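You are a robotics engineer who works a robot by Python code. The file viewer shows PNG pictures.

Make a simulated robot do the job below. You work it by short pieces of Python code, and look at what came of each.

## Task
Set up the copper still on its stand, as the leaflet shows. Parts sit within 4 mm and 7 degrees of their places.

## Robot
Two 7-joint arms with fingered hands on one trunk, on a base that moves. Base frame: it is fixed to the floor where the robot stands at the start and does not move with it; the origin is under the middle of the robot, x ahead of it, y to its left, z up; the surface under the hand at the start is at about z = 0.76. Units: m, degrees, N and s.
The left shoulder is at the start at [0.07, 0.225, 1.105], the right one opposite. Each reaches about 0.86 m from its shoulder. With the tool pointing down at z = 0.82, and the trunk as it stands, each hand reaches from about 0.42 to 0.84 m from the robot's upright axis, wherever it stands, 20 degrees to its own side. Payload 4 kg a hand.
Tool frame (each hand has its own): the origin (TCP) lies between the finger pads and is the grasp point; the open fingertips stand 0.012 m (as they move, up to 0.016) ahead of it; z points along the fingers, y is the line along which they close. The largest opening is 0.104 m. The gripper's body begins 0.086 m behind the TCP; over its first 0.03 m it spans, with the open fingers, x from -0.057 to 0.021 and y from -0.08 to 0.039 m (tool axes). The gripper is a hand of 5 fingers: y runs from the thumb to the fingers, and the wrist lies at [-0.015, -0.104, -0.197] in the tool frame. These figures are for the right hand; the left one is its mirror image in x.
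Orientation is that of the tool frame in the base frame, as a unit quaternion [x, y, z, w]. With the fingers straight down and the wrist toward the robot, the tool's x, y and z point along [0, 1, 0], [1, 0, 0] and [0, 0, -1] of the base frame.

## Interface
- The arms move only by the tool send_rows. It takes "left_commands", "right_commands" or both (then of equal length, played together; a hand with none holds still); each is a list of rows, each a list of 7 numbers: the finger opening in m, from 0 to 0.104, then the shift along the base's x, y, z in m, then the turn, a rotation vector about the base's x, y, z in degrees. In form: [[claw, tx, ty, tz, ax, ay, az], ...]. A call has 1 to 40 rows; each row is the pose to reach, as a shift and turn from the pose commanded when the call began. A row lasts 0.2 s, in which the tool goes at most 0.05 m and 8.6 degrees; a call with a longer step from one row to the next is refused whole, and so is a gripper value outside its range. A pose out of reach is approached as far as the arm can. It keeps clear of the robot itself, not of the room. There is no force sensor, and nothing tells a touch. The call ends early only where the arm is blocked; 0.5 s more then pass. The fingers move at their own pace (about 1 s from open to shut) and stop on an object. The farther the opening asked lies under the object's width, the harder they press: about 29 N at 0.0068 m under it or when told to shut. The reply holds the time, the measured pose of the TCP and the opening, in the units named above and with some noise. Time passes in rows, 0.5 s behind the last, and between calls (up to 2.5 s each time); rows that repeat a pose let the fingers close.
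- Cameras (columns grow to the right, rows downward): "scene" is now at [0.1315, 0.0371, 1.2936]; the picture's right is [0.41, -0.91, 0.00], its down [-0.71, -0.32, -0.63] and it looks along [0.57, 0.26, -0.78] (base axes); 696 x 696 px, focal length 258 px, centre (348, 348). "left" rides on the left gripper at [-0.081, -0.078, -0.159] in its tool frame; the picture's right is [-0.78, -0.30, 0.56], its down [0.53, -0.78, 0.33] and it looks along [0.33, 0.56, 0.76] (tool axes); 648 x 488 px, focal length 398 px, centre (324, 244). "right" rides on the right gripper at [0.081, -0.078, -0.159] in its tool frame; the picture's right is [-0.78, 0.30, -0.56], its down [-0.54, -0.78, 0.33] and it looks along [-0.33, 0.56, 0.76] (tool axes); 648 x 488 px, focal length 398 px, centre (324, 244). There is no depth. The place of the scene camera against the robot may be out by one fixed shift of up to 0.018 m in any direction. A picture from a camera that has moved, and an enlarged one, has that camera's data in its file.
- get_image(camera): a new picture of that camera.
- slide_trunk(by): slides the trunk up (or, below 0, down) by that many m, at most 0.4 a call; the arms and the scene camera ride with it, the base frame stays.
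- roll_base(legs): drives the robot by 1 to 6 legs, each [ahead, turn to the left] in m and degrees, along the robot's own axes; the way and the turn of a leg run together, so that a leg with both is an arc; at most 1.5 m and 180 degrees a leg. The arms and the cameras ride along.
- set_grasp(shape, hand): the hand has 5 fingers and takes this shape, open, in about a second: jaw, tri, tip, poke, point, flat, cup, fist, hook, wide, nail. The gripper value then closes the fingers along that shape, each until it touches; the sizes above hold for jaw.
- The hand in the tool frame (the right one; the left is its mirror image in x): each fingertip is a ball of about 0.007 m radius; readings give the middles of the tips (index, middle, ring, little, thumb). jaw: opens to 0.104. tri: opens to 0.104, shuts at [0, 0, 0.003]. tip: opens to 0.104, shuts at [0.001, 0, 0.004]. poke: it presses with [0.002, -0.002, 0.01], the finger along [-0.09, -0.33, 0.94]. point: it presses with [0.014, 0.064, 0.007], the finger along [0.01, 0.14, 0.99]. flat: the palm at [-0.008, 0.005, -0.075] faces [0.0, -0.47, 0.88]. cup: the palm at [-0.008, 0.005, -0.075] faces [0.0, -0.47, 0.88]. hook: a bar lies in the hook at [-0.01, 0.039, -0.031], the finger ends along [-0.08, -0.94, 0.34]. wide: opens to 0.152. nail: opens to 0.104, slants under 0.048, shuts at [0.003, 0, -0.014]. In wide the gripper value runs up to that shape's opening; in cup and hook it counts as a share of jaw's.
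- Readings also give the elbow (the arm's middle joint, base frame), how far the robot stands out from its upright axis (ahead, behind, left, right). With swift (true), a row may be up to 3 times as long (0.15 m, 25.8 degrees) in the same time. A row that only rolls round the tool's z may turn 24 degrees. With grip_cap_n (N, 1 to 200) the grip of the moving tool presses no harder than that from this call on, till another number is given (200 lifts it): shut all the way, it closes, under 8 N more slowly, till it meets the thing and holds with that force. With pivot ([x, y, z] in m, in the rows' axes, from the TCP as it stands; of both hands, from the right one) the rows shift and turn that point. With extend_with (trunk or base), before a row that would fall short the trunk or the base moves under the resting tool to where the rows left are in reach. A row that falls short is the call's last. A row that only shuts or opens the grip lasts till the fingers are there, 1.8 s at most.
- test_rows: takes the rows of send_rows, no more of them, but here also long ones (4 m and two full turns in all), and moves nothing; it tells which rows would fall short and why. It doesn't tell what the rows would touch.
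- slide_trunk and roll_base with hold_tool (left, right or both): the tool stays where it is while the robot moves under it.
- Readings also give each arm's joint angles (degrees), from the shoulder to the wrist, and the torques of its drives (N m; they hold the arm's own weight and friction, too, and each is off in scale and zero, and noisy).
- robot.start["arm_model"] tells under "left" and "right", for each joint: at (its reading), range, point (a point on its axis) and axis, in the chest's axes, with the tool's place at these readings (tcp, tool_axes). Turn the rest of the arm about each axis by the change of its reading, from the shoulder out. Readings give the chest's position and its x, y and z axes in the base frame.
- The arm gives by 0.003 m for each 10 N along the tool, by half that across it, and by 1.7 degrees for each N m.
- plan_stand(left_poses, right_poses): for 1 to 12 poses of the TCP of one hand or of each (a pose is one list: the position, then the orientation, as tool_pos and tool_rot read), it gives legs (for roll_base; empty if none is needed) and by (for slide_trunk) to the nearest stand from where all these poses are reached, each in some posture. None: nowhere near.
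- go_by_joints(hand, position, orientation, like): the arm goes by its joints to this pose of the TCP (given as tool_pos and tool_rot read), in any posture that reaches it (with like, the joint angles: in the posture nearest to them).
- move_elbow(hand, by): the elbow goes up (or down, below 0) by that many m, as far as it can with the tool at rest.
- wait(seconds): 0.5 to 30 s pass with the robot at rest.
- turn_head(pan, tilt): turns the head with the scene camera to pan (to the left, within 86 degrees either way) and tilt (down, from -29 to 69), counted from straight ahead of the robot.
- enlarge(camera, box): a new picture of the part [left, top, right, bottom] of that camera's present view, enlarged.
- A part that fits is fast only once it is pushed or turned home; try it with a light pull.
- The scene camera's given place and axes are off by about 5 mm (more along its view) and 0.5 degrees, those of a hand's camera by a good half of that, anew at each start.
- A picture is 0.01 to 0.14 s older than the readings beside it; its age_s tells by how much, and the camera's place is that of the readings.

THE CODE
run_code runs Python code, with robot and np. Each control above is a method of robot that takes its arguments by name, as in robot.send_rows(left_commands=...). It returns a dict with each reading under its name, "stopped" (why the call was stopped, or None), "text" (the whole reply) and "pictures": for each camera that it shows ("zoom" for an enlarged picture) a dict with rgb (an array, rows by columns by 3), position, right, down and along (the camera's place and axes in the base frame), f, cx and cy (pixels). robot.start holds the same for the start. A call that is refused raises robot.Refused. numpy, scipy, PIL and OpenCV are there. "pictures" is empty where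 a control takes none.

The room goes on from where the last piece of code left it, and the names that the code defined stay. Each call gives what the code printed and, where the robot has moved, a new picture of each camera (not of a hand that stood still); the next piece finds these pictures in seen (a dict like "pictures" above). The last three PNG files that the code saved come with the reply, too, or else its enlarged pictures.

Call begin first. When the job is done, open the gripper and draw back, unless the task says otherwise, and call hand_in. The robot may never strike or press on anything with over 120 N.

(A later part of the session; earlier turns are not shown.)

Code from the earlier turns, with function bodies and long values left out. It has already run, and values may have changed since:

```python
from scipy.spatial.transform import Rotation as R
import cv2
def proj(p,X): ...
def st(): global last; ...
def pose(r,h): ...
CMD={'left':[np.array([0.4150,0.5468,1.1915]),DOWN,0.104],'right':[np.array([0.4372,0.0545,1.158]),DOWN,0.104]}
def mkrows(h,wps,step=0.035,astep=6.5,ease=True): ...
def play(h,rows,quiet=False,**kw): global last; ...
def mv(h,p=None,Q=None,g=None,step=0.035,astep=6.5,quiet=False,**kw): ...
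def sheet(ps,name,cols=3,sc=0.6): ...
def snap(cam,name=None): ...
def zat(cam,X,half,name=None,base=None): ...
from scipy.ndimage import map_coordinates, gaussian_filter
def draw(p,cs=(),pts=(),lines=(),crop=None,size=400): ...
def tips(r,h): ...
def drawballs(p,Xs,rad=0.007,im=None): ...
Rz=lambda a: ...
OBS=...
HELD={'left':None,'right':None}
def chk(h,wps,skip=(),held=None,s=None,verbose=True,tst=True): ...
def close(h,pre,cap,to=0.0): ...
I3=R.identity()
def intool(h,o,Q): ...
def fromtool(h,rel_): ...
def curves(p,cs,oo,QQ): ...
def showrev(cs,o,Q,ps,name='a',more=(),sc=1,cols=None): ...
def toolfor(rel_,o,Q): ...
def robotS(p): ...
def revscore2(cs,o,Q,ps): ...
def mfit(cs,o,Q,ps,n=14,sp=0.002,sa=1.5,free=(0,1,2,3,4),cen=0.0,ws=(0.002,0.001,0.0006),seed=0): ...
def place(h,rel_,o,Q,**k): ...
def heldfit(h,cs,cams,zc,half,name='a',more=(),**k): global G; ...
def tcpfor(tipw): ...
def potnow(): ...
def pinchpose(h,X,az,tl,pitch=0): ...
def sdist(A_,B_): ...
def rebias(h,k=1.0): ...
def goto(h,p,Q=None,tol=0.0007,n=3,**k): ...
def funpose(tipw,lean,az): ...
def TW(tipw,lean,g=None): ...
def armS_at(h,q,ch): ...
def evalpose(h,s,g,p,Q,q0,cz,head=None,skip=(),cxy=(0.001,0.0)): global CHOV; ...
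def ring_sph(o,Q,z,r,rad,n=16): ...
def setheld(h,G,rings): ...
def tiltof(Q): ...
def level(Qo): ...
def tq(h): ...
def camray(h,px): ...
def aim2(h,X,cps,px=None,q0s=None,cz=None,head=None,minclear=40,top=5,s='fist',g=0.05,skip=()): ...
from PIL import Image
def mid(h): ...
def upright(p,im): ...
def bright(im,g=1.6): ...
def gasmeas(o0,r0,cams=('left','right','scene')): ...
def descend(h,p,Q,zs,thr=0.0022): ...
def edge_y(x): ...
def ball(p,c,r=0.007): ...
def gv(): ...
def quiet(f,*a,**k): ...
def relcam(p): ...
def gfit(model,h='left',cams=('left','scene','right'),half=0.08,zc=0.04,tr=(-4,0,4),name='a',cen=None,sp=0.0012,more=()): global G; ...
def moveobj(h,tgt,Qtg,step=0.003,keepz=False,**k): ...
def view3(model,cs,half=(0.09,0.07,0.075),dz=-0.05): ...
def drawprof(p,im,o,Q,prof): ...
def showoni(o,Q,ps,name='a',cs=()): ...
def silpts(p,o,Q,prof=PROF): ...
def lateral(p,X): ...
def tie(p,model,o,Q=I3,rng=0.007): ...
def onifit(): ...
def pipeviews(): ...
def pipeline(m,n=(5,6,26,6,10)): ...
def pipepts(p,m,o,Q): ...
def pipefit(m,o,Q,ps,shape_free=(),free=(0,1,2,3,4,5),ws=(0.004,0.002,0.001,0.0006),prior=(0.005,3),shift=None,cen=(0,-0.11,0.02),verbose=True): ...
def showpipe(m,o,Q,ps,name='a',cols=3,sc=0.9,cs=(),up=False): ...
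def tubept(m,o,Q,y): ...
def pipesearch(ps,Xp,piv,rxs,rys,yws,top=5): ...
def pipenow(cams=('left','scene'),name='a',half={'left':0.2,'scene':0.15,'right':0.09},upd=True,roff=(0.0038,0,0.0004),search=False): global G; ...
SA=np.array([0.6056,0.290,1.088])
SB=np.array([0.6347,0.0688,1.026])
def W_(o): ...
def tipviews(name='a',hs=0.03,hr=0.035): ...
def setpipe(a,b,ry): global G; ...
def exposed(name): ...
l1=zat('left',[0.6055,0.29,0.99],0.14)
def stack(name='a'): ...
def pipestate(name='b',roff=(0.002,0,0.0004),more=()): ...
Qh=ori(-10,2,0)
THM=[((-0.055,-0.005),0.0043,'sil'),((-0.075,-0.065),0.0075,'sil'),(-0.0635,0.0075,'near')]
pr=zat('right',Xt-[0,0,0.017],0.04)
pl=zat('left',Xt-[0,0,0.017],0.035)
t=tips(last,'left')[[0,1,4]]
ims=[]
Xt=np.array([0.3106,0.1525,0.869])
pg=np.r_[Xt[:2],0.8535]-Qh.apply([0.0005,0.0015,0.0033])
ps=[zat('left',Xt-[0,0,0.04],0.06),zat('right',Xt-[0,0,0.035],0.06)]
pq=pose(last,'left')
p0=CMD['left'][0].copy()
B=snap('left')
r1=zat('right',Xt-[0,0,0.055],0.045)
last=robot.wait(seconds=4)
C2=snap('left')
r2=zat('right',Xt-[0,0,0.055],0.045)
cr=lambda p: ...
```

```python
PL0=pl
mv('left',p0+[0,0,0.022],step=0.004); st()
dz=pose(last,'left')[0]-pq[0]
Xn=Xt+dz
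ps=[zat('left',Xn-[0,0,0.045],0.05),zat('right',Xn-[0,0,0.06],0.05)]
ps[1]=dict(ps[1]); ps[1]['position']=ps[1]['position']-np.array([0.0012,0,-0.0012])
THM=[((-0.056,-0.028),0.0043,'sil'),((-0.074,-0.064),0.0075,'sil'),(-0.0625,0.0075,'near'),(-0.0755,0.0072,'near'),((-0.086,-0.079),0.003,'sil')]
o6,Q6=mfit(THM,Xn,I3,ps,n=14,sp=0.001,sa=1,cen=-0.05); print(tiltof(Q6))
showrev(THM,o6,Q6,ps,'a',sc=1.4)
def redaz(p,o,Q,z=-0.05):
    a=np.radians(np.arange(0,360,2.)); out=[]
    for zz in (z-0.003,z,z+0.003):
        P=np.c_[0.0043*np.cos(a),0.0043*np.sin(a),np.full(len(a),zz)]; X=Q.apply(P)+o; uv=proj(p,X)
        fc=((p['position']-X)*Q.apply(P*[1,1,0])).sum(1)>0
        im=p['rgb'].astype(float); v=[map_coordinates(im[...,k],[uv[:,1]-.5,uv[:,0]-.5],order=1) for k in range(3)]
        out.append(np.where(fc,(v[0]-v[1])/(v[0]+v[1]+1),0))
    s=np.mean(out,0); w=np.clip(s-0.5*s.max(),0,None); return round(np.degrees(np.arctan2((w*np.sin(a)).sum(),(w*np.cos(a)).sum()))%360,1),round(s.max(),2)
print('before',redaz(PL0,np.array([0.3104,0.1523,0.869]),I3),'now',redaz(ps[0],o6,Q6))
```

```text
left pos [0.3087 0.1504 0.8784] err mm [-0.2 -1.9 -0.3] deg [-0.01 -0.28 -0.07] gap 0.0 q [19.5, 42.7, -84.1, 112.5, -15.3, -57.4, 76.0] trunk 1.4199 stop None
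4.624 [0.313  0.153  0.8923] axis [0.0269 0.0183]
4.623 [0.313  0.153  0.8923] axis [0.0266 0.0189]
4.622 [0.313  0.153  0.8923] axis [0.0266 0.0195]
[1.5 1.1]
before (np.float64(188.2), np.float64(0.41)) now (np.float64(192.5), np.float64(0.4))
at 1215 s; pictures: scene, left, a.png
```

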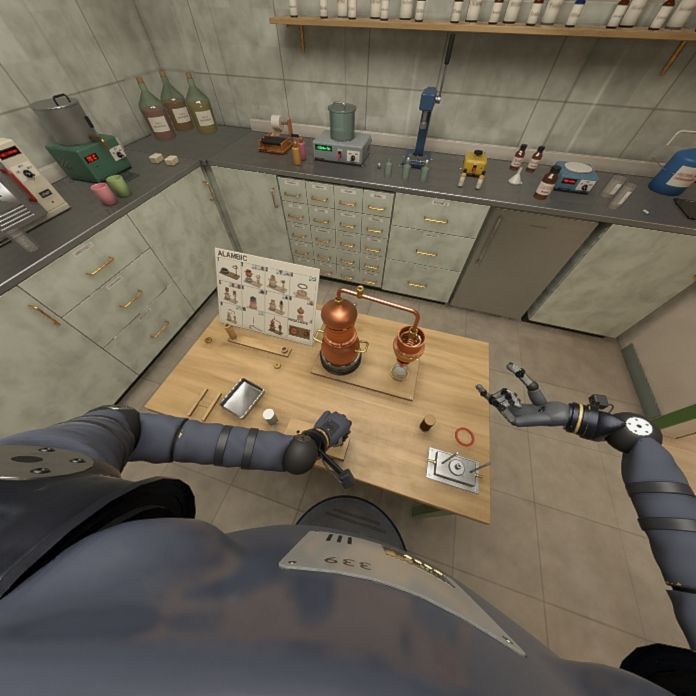

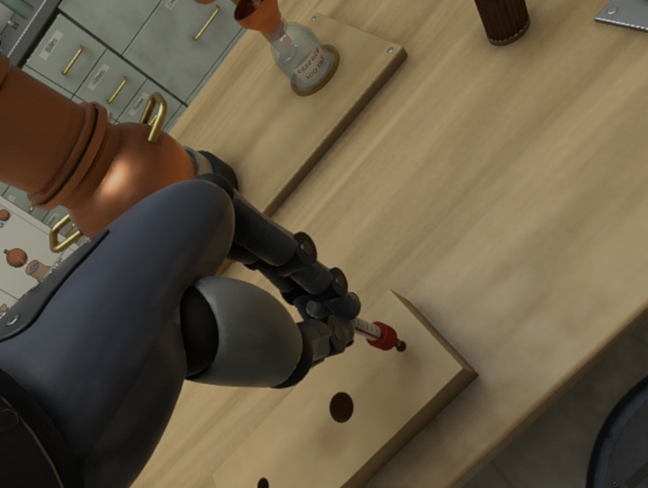

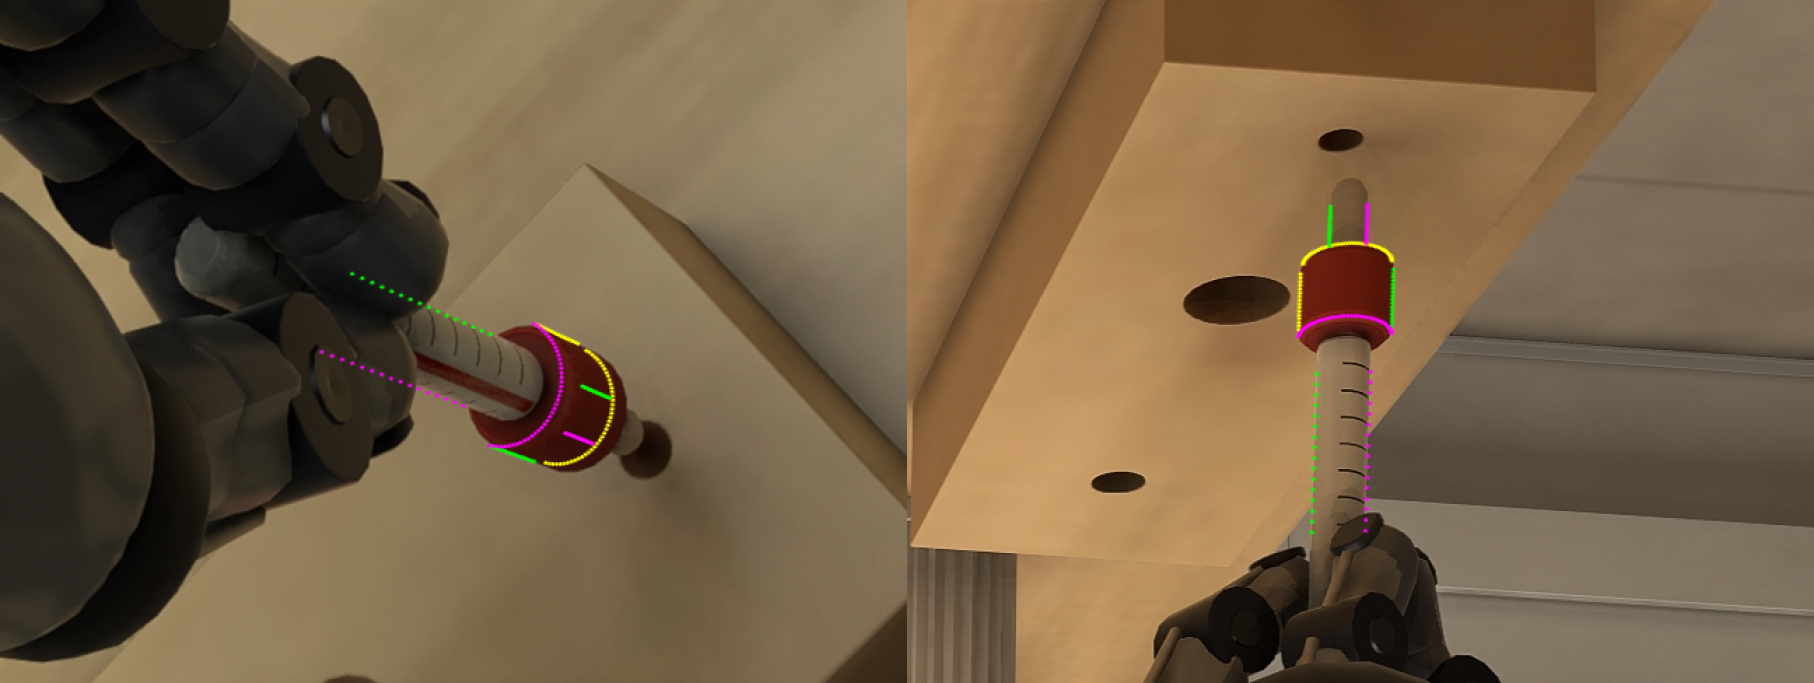

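```python
OBS.pop('thermo')
G=intool('left',o6+[-0.0003,-0.0005,0],Q6); print(G[0])
S=np.array([[0,0,z] for z in (-0.03,-0.05,-0.068,-0.087)]); HELD['left']=np.c_[G[0]+G[1].apply(S),[0.005,0.005,0.009,0.004]]
Qth=Rz(-5); WW=np.array([0.6137,0.2317,1.1414]); TT=np.array([0,0,-0.091])
def T_(o): 
    p,Q=toolfor(G,np.array(o),Qth); return (p,Q,None)
wp=[T_([0.315,0.153,0.93]),T_([0.42,0.19,1.14]),T_([0.52,0.215,1.262]),T_(WW+[0,0,0.091+0.025])]
chk('left',wp)
mv('left',*wp[0],step=0.012,quiet=True)
play('left',mkrows('left',wp[1:3],step=0.02),quiet=True); mv('left',*wp[3],step=0.015); st()
def thview(name='a',fit=True):
    global G
    oo,QQ=fromtool('left',G); print('pred tip',oo+QQ.apply(TT),tiltof(QQ))
    c=WW+[0,0,0.02]; ps=[zat('scene',c,0.04),zat('right',c,0.05),zat('left',c,0.04)]
    ims=[]
    for p in ps:
        im=draw(p,[[*WW,0.0087]],pts=[oo+QQ.apply(TT)],crop=(c,0.036),size=640)
        ims.append(upright(p,bright(im,1.2)) if p['cam']=='right' else bright(im,1.2))
    sheet(ims,name,cols=3,sc=1); return ps
ps=thview()
```

```text
[ 0.0027  0.0043 -0.0139]
[0.311 0.152 0.916] hand [(95, 'holder'), (126, 'table'), (196, 'white')] arm [(259, 'holder')] held [(28, 'holder'), (59, 'table')] ik 0.0 [ 23  46 -85 119 -13 -58  71]
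[0.416 0.189 1.126] hand [(131, 'holder'), (141, 'pipe'), (152, 'onion')] arm [(291, 'holder')] held [(64, 'holder'), (95, 'table')] ik 0.0 [ 52  52 -71 133  32 -72  55]
[0.516 0.214 1.248] hand [(118, 'pipe'), (156, 'onion'), (189, 'col')] arm [(296, 'pipe')] held [(89, 'pipe'), (122, 'onion')] ik 0.0 [ 70  46 -63 116  56 -77  40]
[0.61  0.23  1.243] hand [(91, 'pipe'), (150, 'onion'), (228, 'basket')] arm [(267, 'pipe')] held [(25, 'pipe'), (90, 'onion')] ik 0.0 [ 73  37 -64  93  58 -71  27]
every row is in reach
left pos [0.6093 0.2296 1.2423] err mm [-0.5 -0.7 -0.9] deg [ 0.02 -0.06  0.22] gap 0.0 q [73.2, 37.2, -63.8, 93.9, 57.4, -70.6, 27.9] trunk 1.421 stop None
pred tip [0.6134 0.2312 1.1653] [-0.1 -0.1]
at 1225 s; pictures: scene, left, a.png
```

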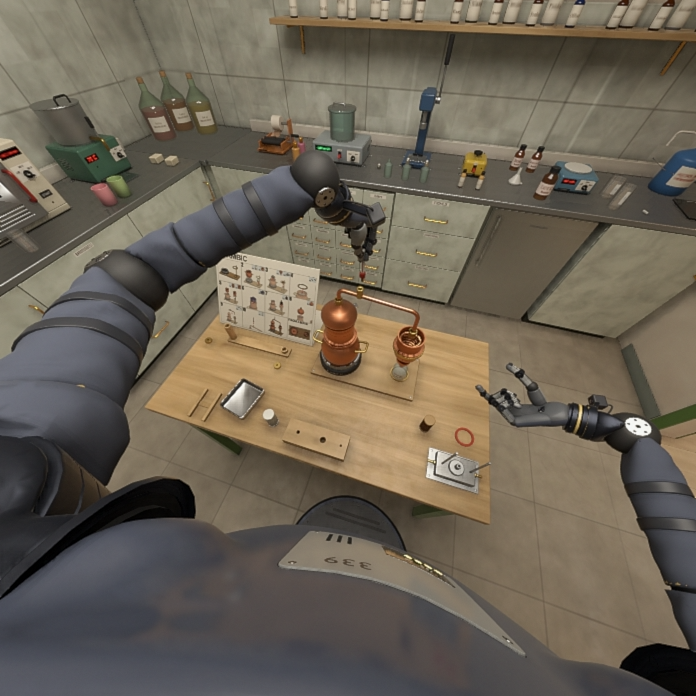

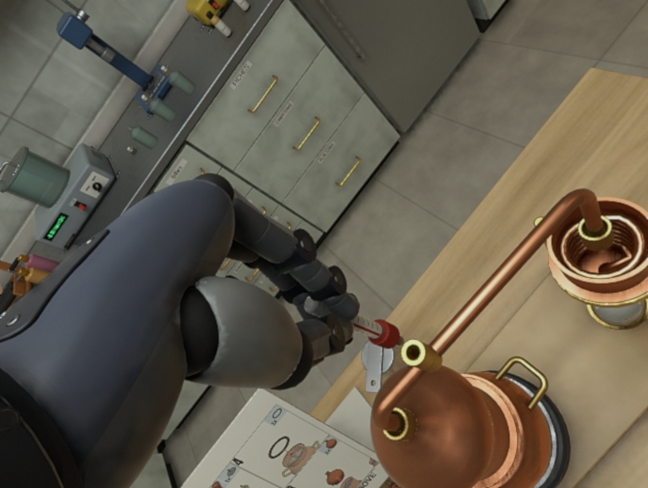

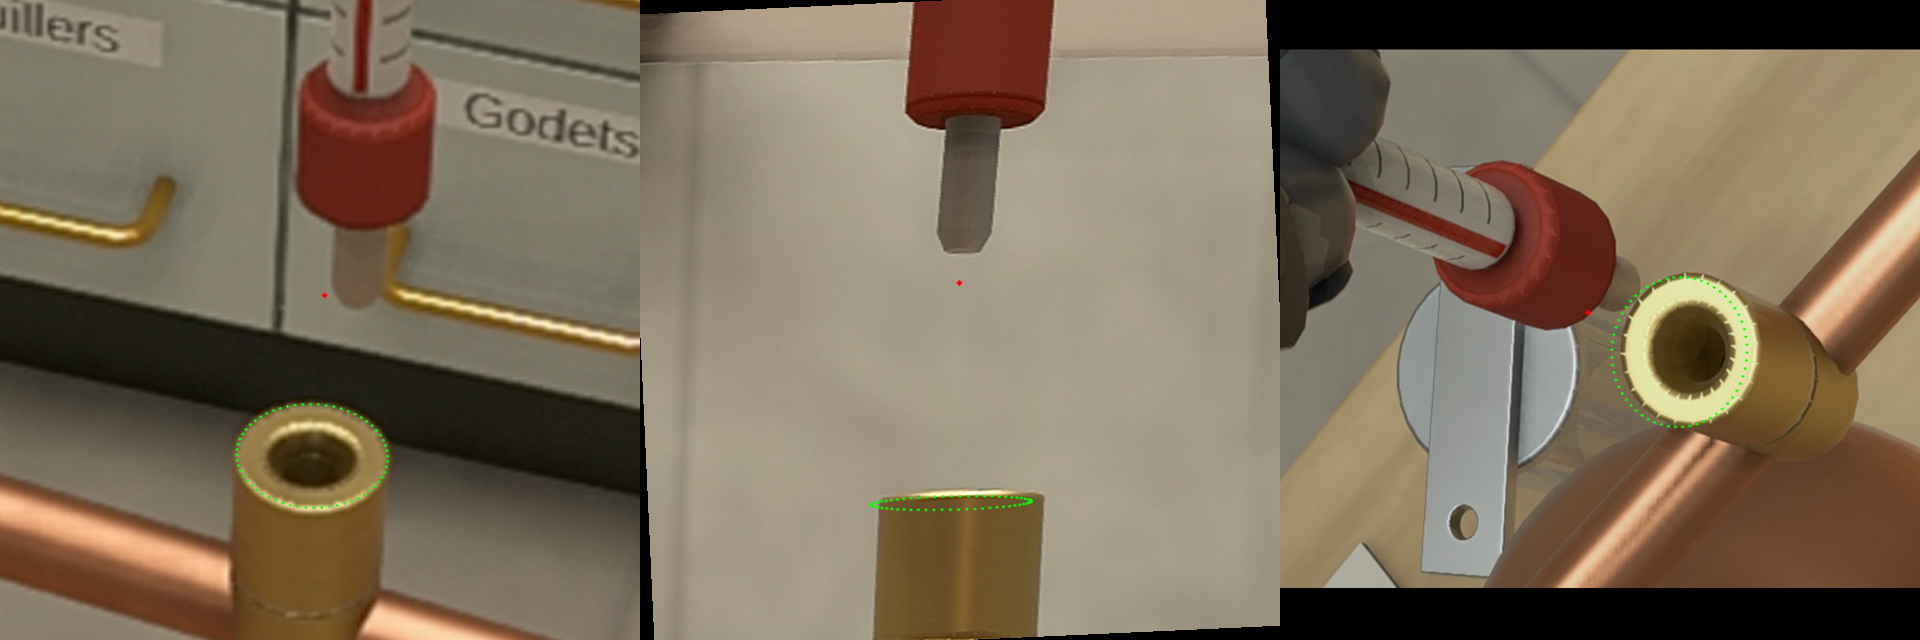

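```python
Qa=R.from_rotvec(np.radians([0,1.3,0]))*Qth
G=intool('left',np.array([0.6126,0.2275,1.1673])-Qa.apply(TT),Qa); print(G[0])
p_,Q_,_=T_(WW+[0,0,0.091+0.006])
mv('left',p_+[0,0,0.01],Q_,step=0.004,astep=1,quiet=True); goto('left',p_,Q_,step=0.004); st()
ps=thview()
```

```text
[-0.0003  0.0068 -0.0158]
left pos [0.6084 0.2343 1.2218] err mm [-0.3  0.4 -0.3] deg [ 0.14 -0.19 -0.18] gap 0.0 q [70.3, 38.5, -64.2, 95.4, 54.3, -67.4, 28.6] trunk 1.421 stop None
pred tip [0.6135 0.2324 1.147 ] [-0.2 -0.1]
at 1229 s; pictures: scene, left, a.png
```

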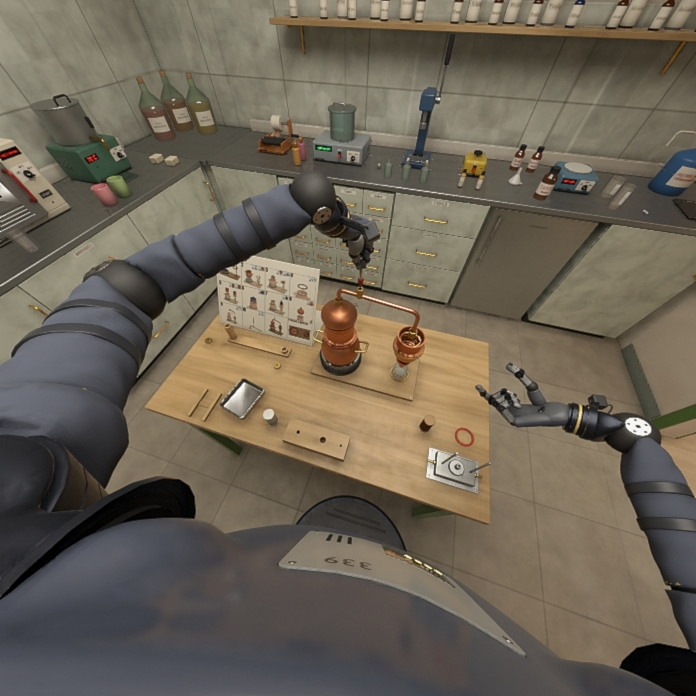

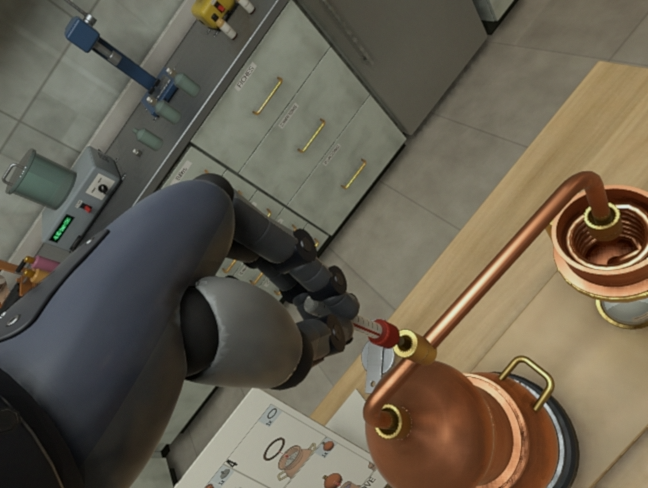

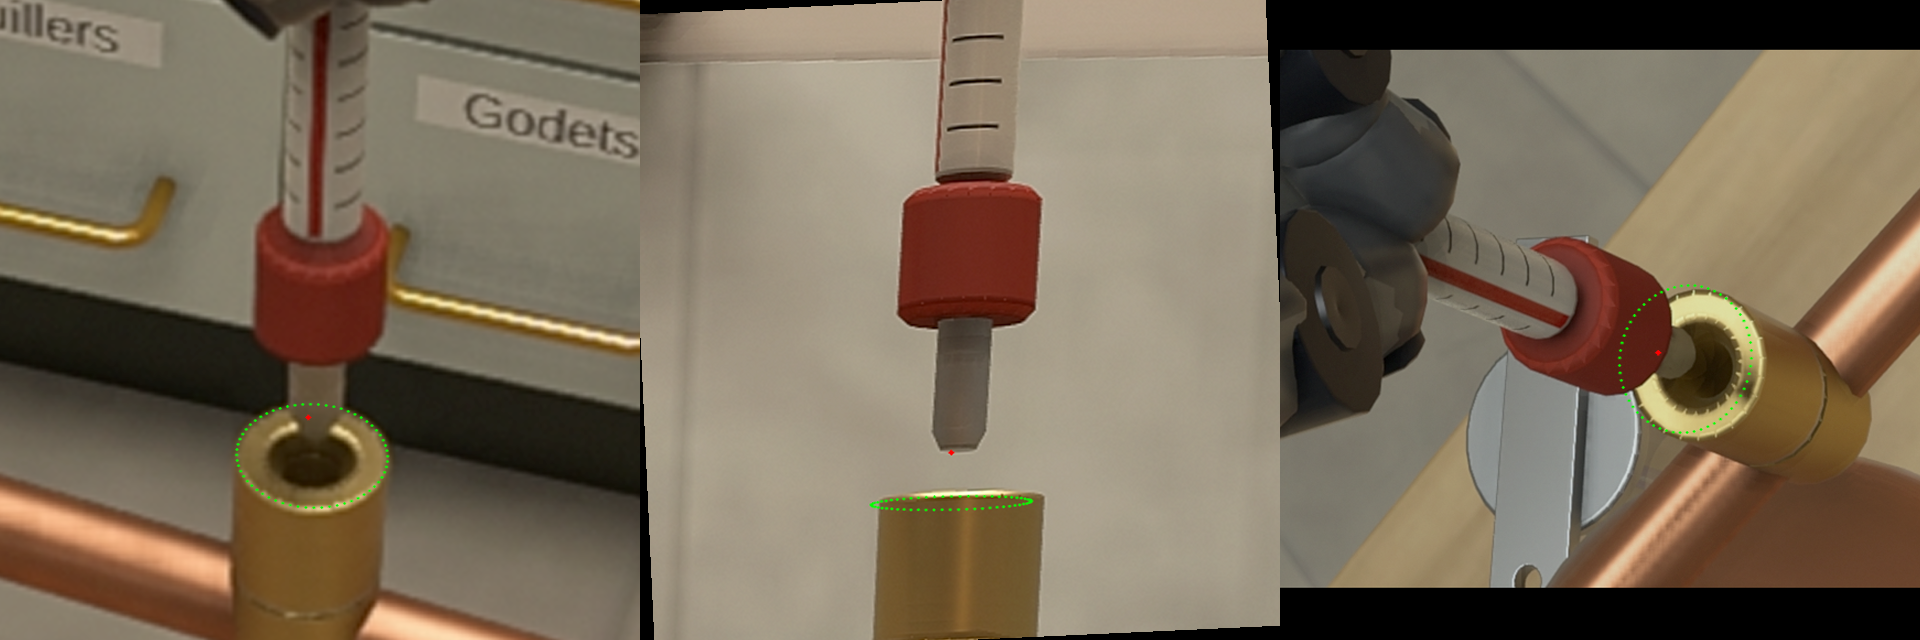

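```python
pb=p_+[0.0005,0.0,0]
descend('left',pb,Q_,[-0.003,-0.0065,-0.010,-0.014],thr=0.003); st()
ps=thview()
```

```text
dz -0.003 err [-1.3 -1.  -0.6] tq [16.3  1.8  9.2  1.6 -0.5  1.   0. ] mid [0.6055 0.229  1.2157]
dz -0.0065 err [-2.  -0.2 -0.1] tq [16.2  2.8  9.2  1.7 -0.5  1.   0. ] mid [0.6048 0.2298 1.2127]
dz -0.01 err [ 0.3  1.  -0.1] tq [15.2  1.5  8.5  1.8 -0.4  0.6  0. ] mid [0.6079 0.2313 1.2093]
dz -0.014 err [ 0.3 -0.2  0.6] tq [14.9  1.5  8.   1.8 -0.3  0.6  0. ] mid [0.6081 0.2296 1.2055]
pred tip [0.6146 0.2318 1.1337] [-0.3 -0.2]
at 1232 s; pictures: scene, left, a.png
```

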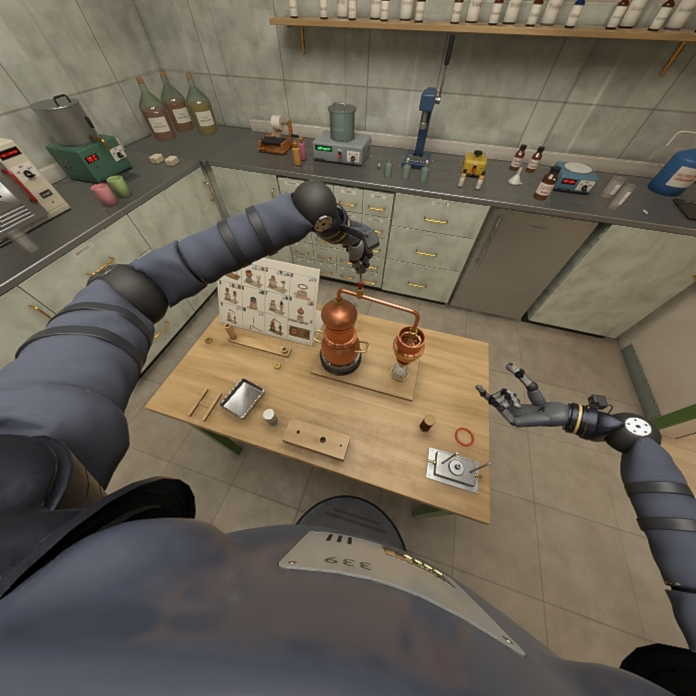

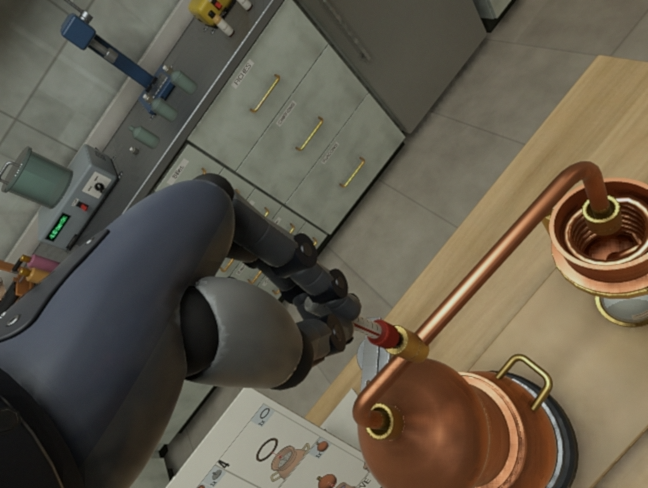

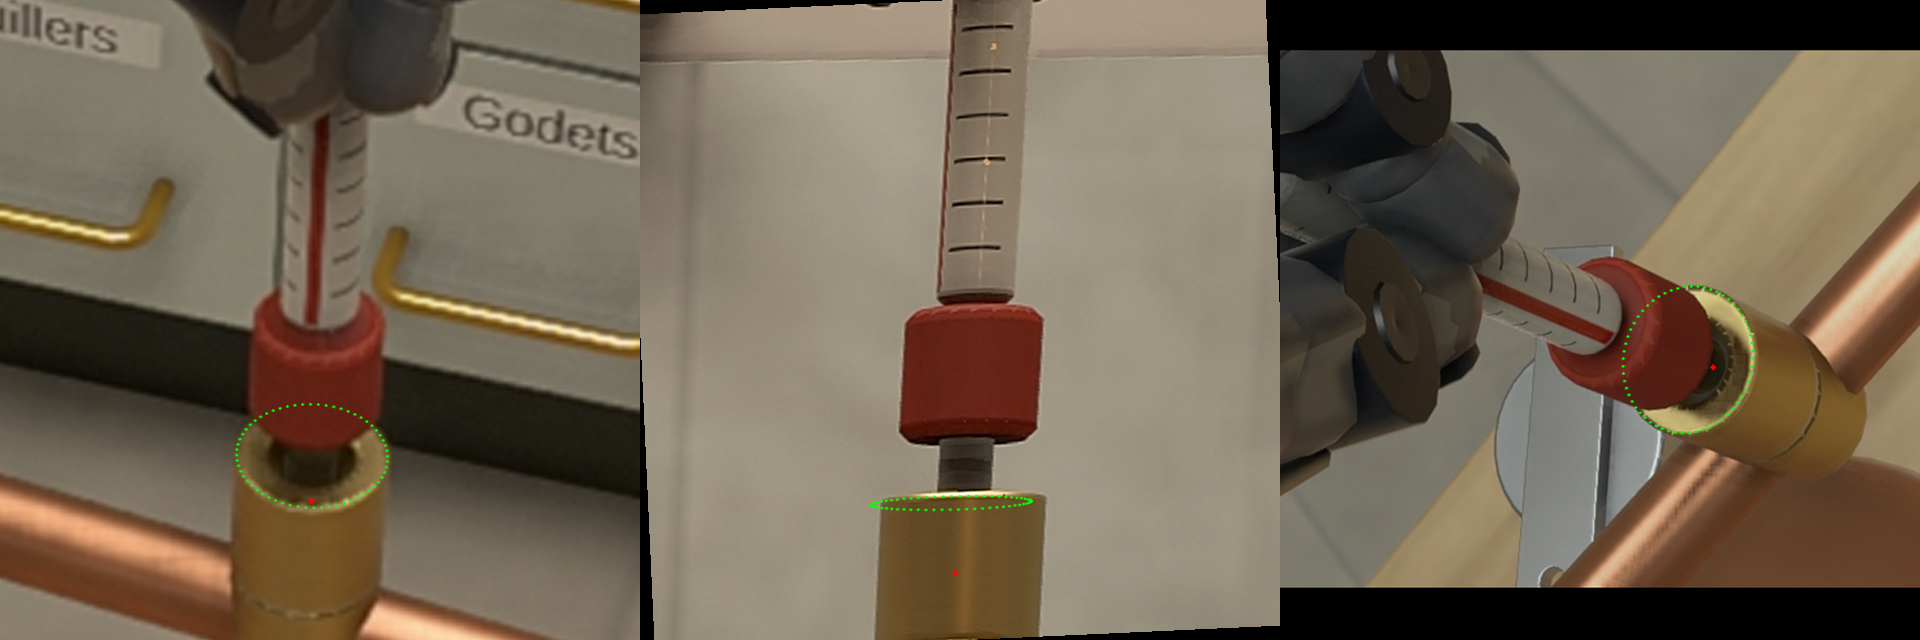

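```python
pb=pb+[-0.0003,0,0]
descend('left',pb,Q_,[-0.016,-0.018],thr=0.003); st(); print(last['left_fingertips'])
ps=thview()
```

```text
dz -0.016 err [ 1.  -0.1  1.4] tq [14.2  2.3  7.4  1.6 -0.2  0.6  0. ] mid [0.6081 0.2295 1.2042]
dz -0.018 err [-0.8 -0.7  1.9] tq [13.6  2.   6.9  1.4 -0.2  0.5  0. ] mid [0.6065 0.2288 1.2028]
[[-0.0083, 0.003, 0.0041], [0.0073, 0.0078, 0.0034], [0.0248, -0.0062, -0.0645], [0.0368, -0.0058, -0.0695], [-0.0017, -0.0025, 0.0019]]
pred tip [0.6138 0.2313 1.131 ] [-0.4 -0.2]
at 1233 s; pictures: scene, a.png
```

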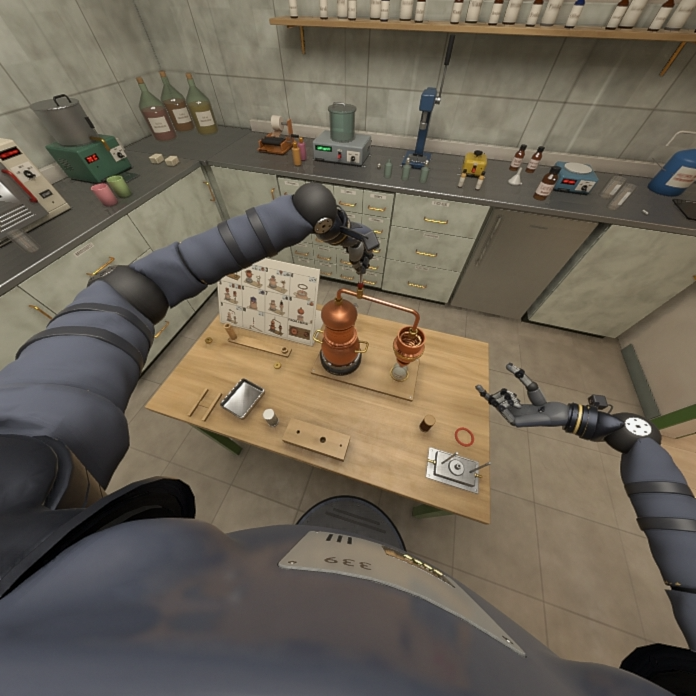

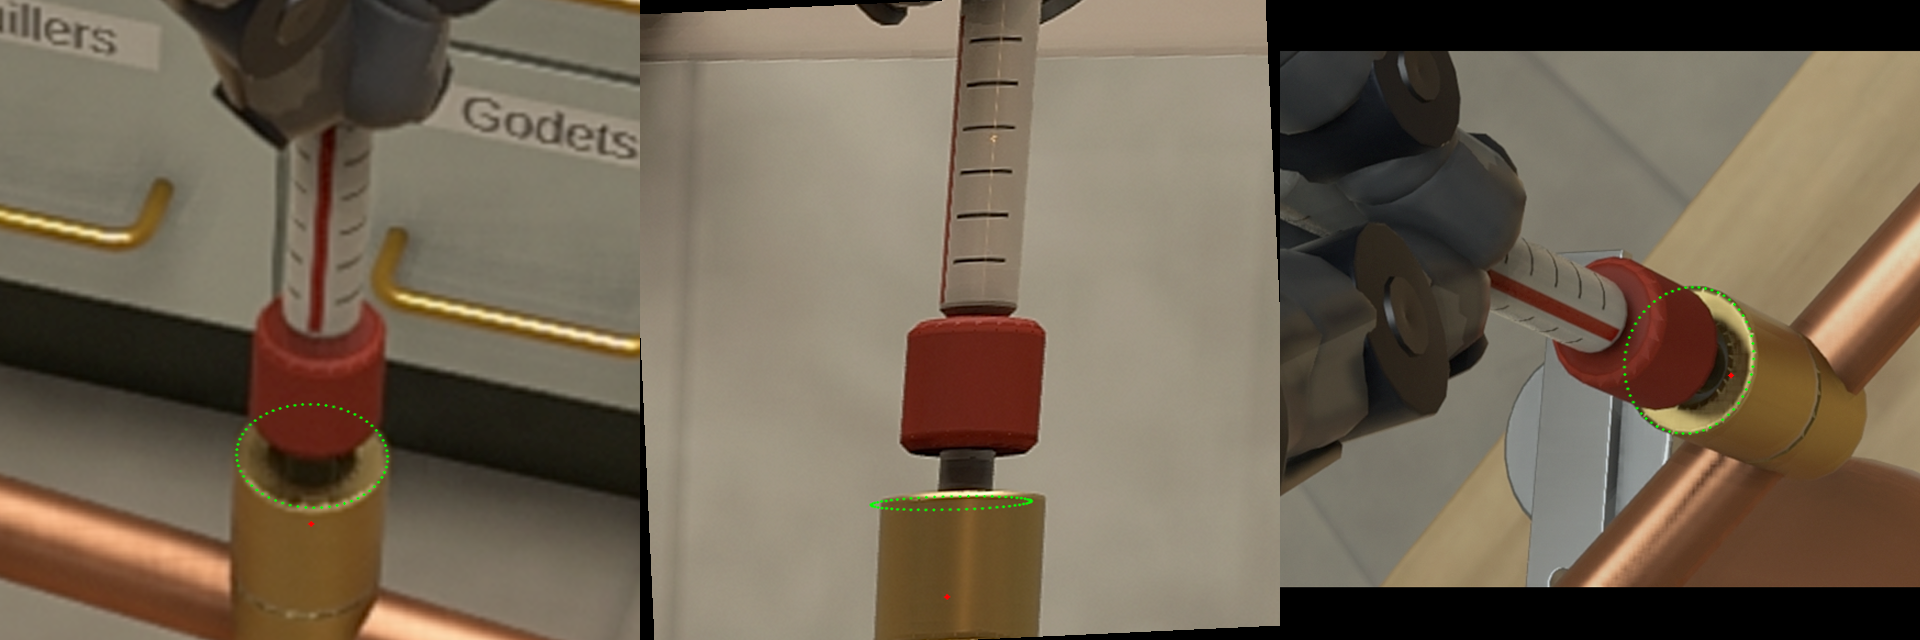

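```python
c=pose(last,'left')[0]
ps=[zat('left',c,0.03),zat('right',c,0.04),zat('scene',c,0.04)]
t=tips(last,'left')[[0,1,4]]
ims=[drawballs(p,t,0.007,bright(p['rgb'],1.6)) for p in ps]
ims[1]=upright(ps[1],ims[1]); ims[2]=cv2.resize(ims[2][170:530,170:530],(640,640),interpolation=cv2.INTER_CUBIC)
sheet(ims,'a',cols=3,sc=1)
u=upright(l1,bright(l1['rgb'],1.3)); Image.fromarray(u).crop((370,160,490,250)).resize((960,720),Image.BICUBIC).save('b.png')
```

```text
at 1233 s; pictures: a.png, b.png
```

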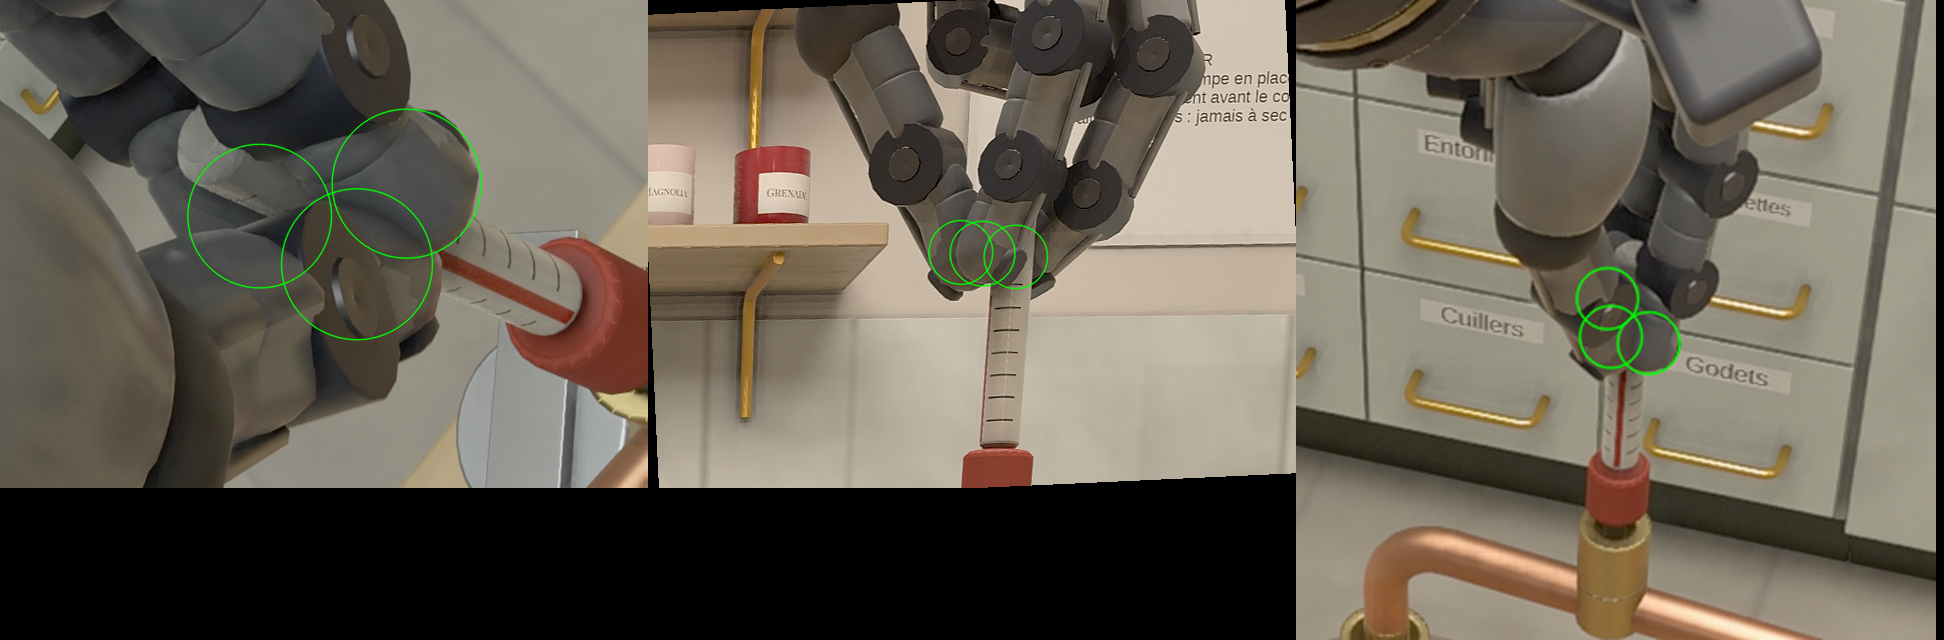

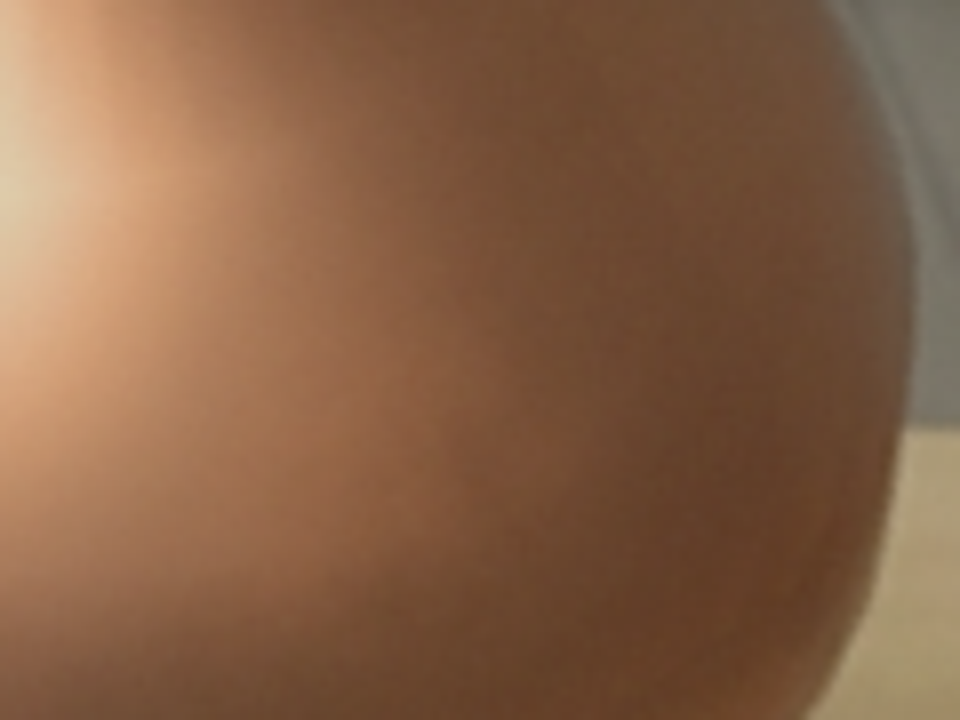

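```python
def side2():
    ps=[zat('right',WW+[0,0,0.005],0.05),zat('right',SB+[0,0,0.008],0.035),zat('right',SA+[0,0,0.008],0.035)]
    return [upright(p,bright(draw(p,[],crop=(S_,0.025),size=450),1.2)) for p,S_ in zip(ps,(WW+[0.001,0,0.008],SB+[0.002,0,0.008],SA+[0.002,0,0.008]))]
i1=side2()
descend('left',pb,Q_,[-0.015,-0.0125],thr=0.01); st(); print(last['left_fingertips'])
i2=side2()
sheet(i1+i2,'a',cols=3,sc=1.2)
```

```text
dz -0.015 err [-0.9 -0.4 -0.8] tq [15.8  2.4  8.6  2.  -0.2  0.8  0. ] mid [0.6073 0.2286 1.2032]
dz -0.0125 err [-0.7  0.5 -1.9] tq [17.1  1.4  9.7  1.8 -0.4  1.2  0. ] mid [0.6068 0.2299 1.2042]
[[-0.0085, 0.0027, 0.0042], [0.0074, 0.0086, 0.0045], [0.0249, -0.0055, -0.0635], [0.0359, -0.0076, -0.068], [-0.0011, -0.0038, 0.0025]]
at 1235 s; pictures: scene, a.png
```

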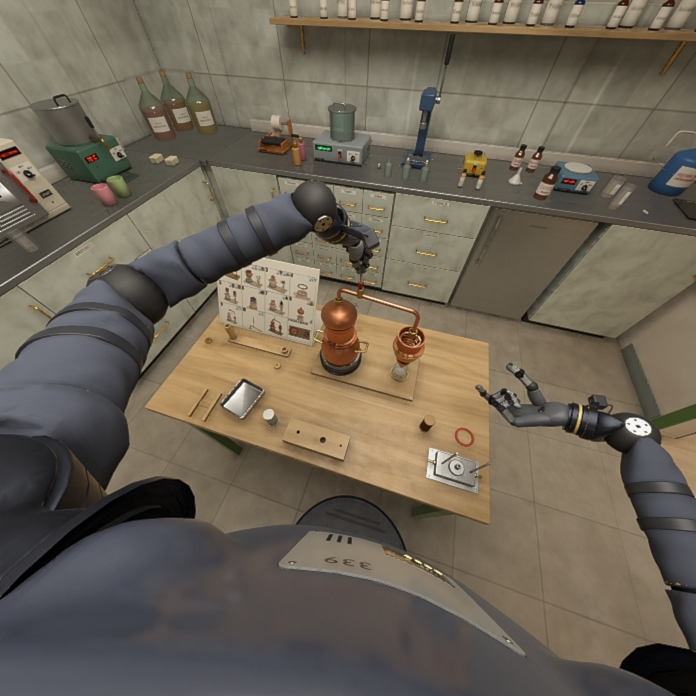

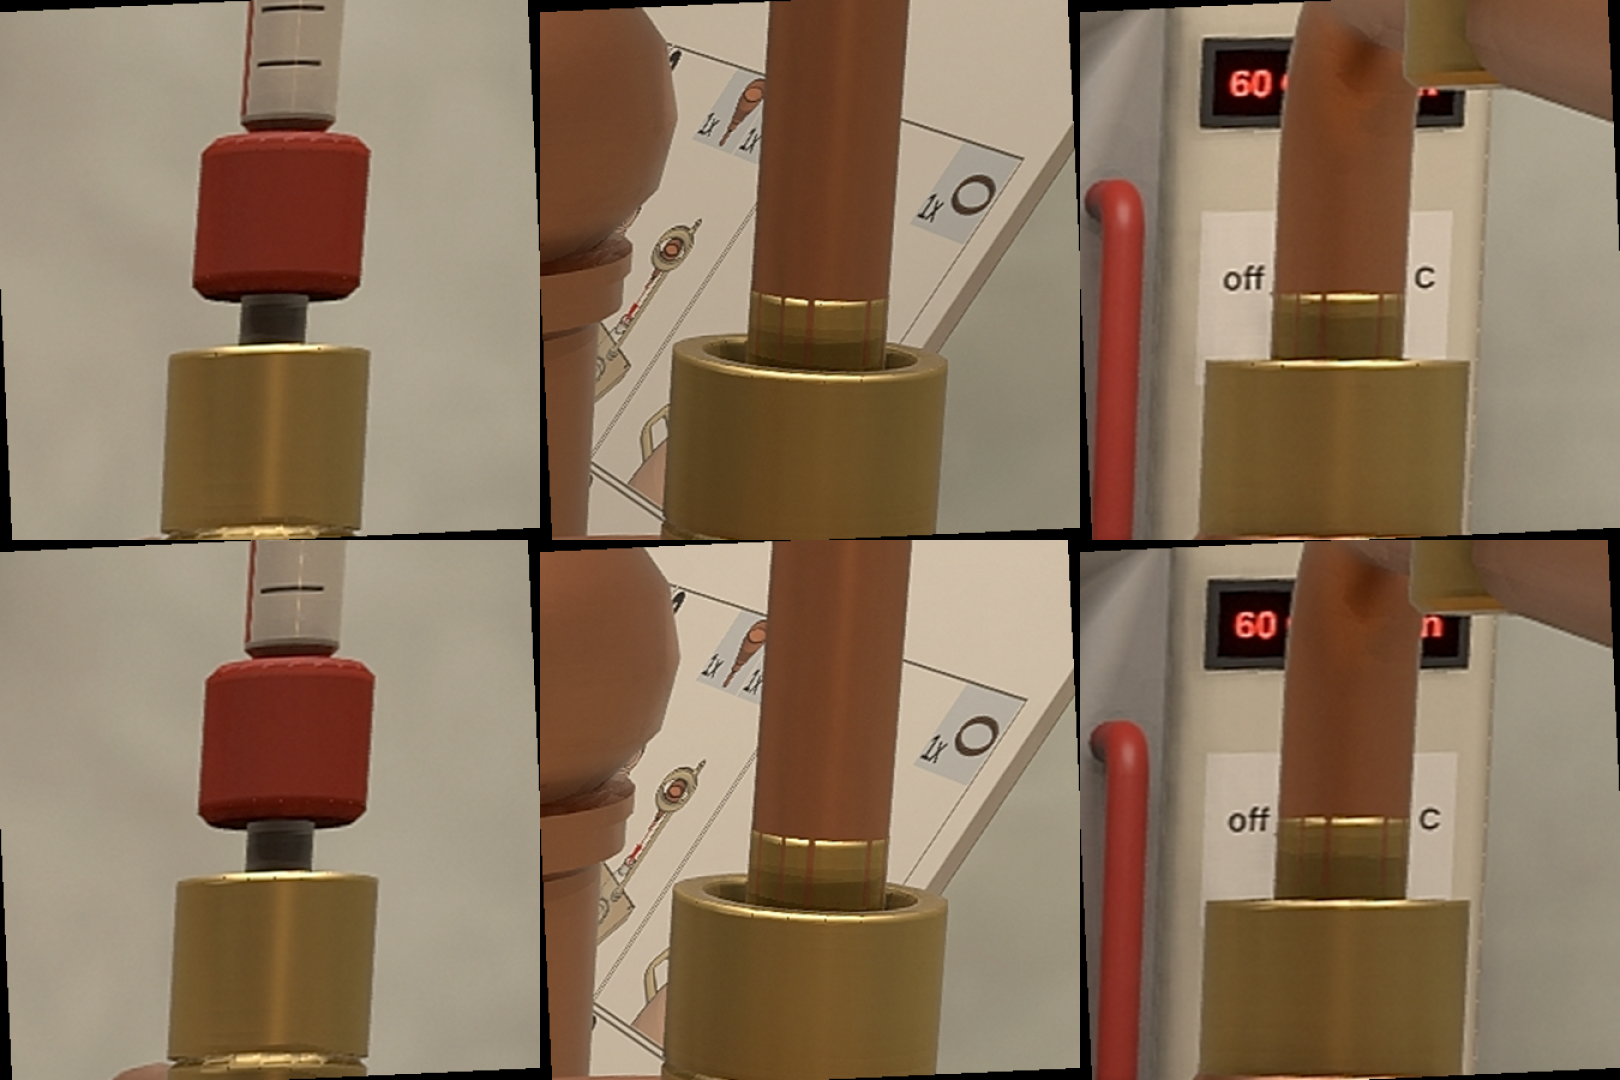

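```python
def side3():
    p=zat('right',WW+[0,0,0.04],0.075); a=upright(p,bright(p['rgb'],1.3))
    return a[:,170:480]
ims=[]
descend('left',pb,Q_,[-0.0155,-0.018],thr=0.01); ims.append(side3())
for z in (-0.0205,-0.023):
    descend('left',pb,Q_,[z],thr=0.01); st(); ims.append(side3()); print(last['left_fingertips'])
sheet(ims,'a',cols=3,sc=1.8)
```

```text
dz -0.0155 err [-0.6  0.5 -0.3] tq [14.9  1.1  8.3  2.  -0.3  0.9  0.1] mid [0.6069 0.2299 1.2027]
dz -0.018 err [ 1.2 -0.6  1.6] tq [14.   2.1  7.4  1.6 -0.2  0.6  0. ] mid [0.6085 0.2291 1.2022]
dz -0.0205 err [-1.5 -0.3  1.3] tq [14.1  2.6  7.3  1.6 -0.2  0.7  0. ] mid [0.6066 0.2295 1.1994]
[[-0.0085, 0.0027, 0.0042], [0.0098, 0.0059, 0.0024], [0.0239, -0.0049, -0.0638], [0.0373, -0.0061, -0.0693], [0.0, -0.0027, 0.0025]]
dz -0.023 err [-1.5 -0.8  2.4] tq [14.1  2.   7.5  1.5 -0.2  0.7  0. ] mid [0.6066 0.229  1.198 ]
[[-0.0085, 0.0027, 0.0042], [0.0098, 0.0059, 0.0024], [0.0239, -0.0049, -0.0638], [0.0373, -0.0061, -0.0693], [0.0, -0.0027, 0.0025]]
at 1238 s; pictures: scene, left, a.png
```

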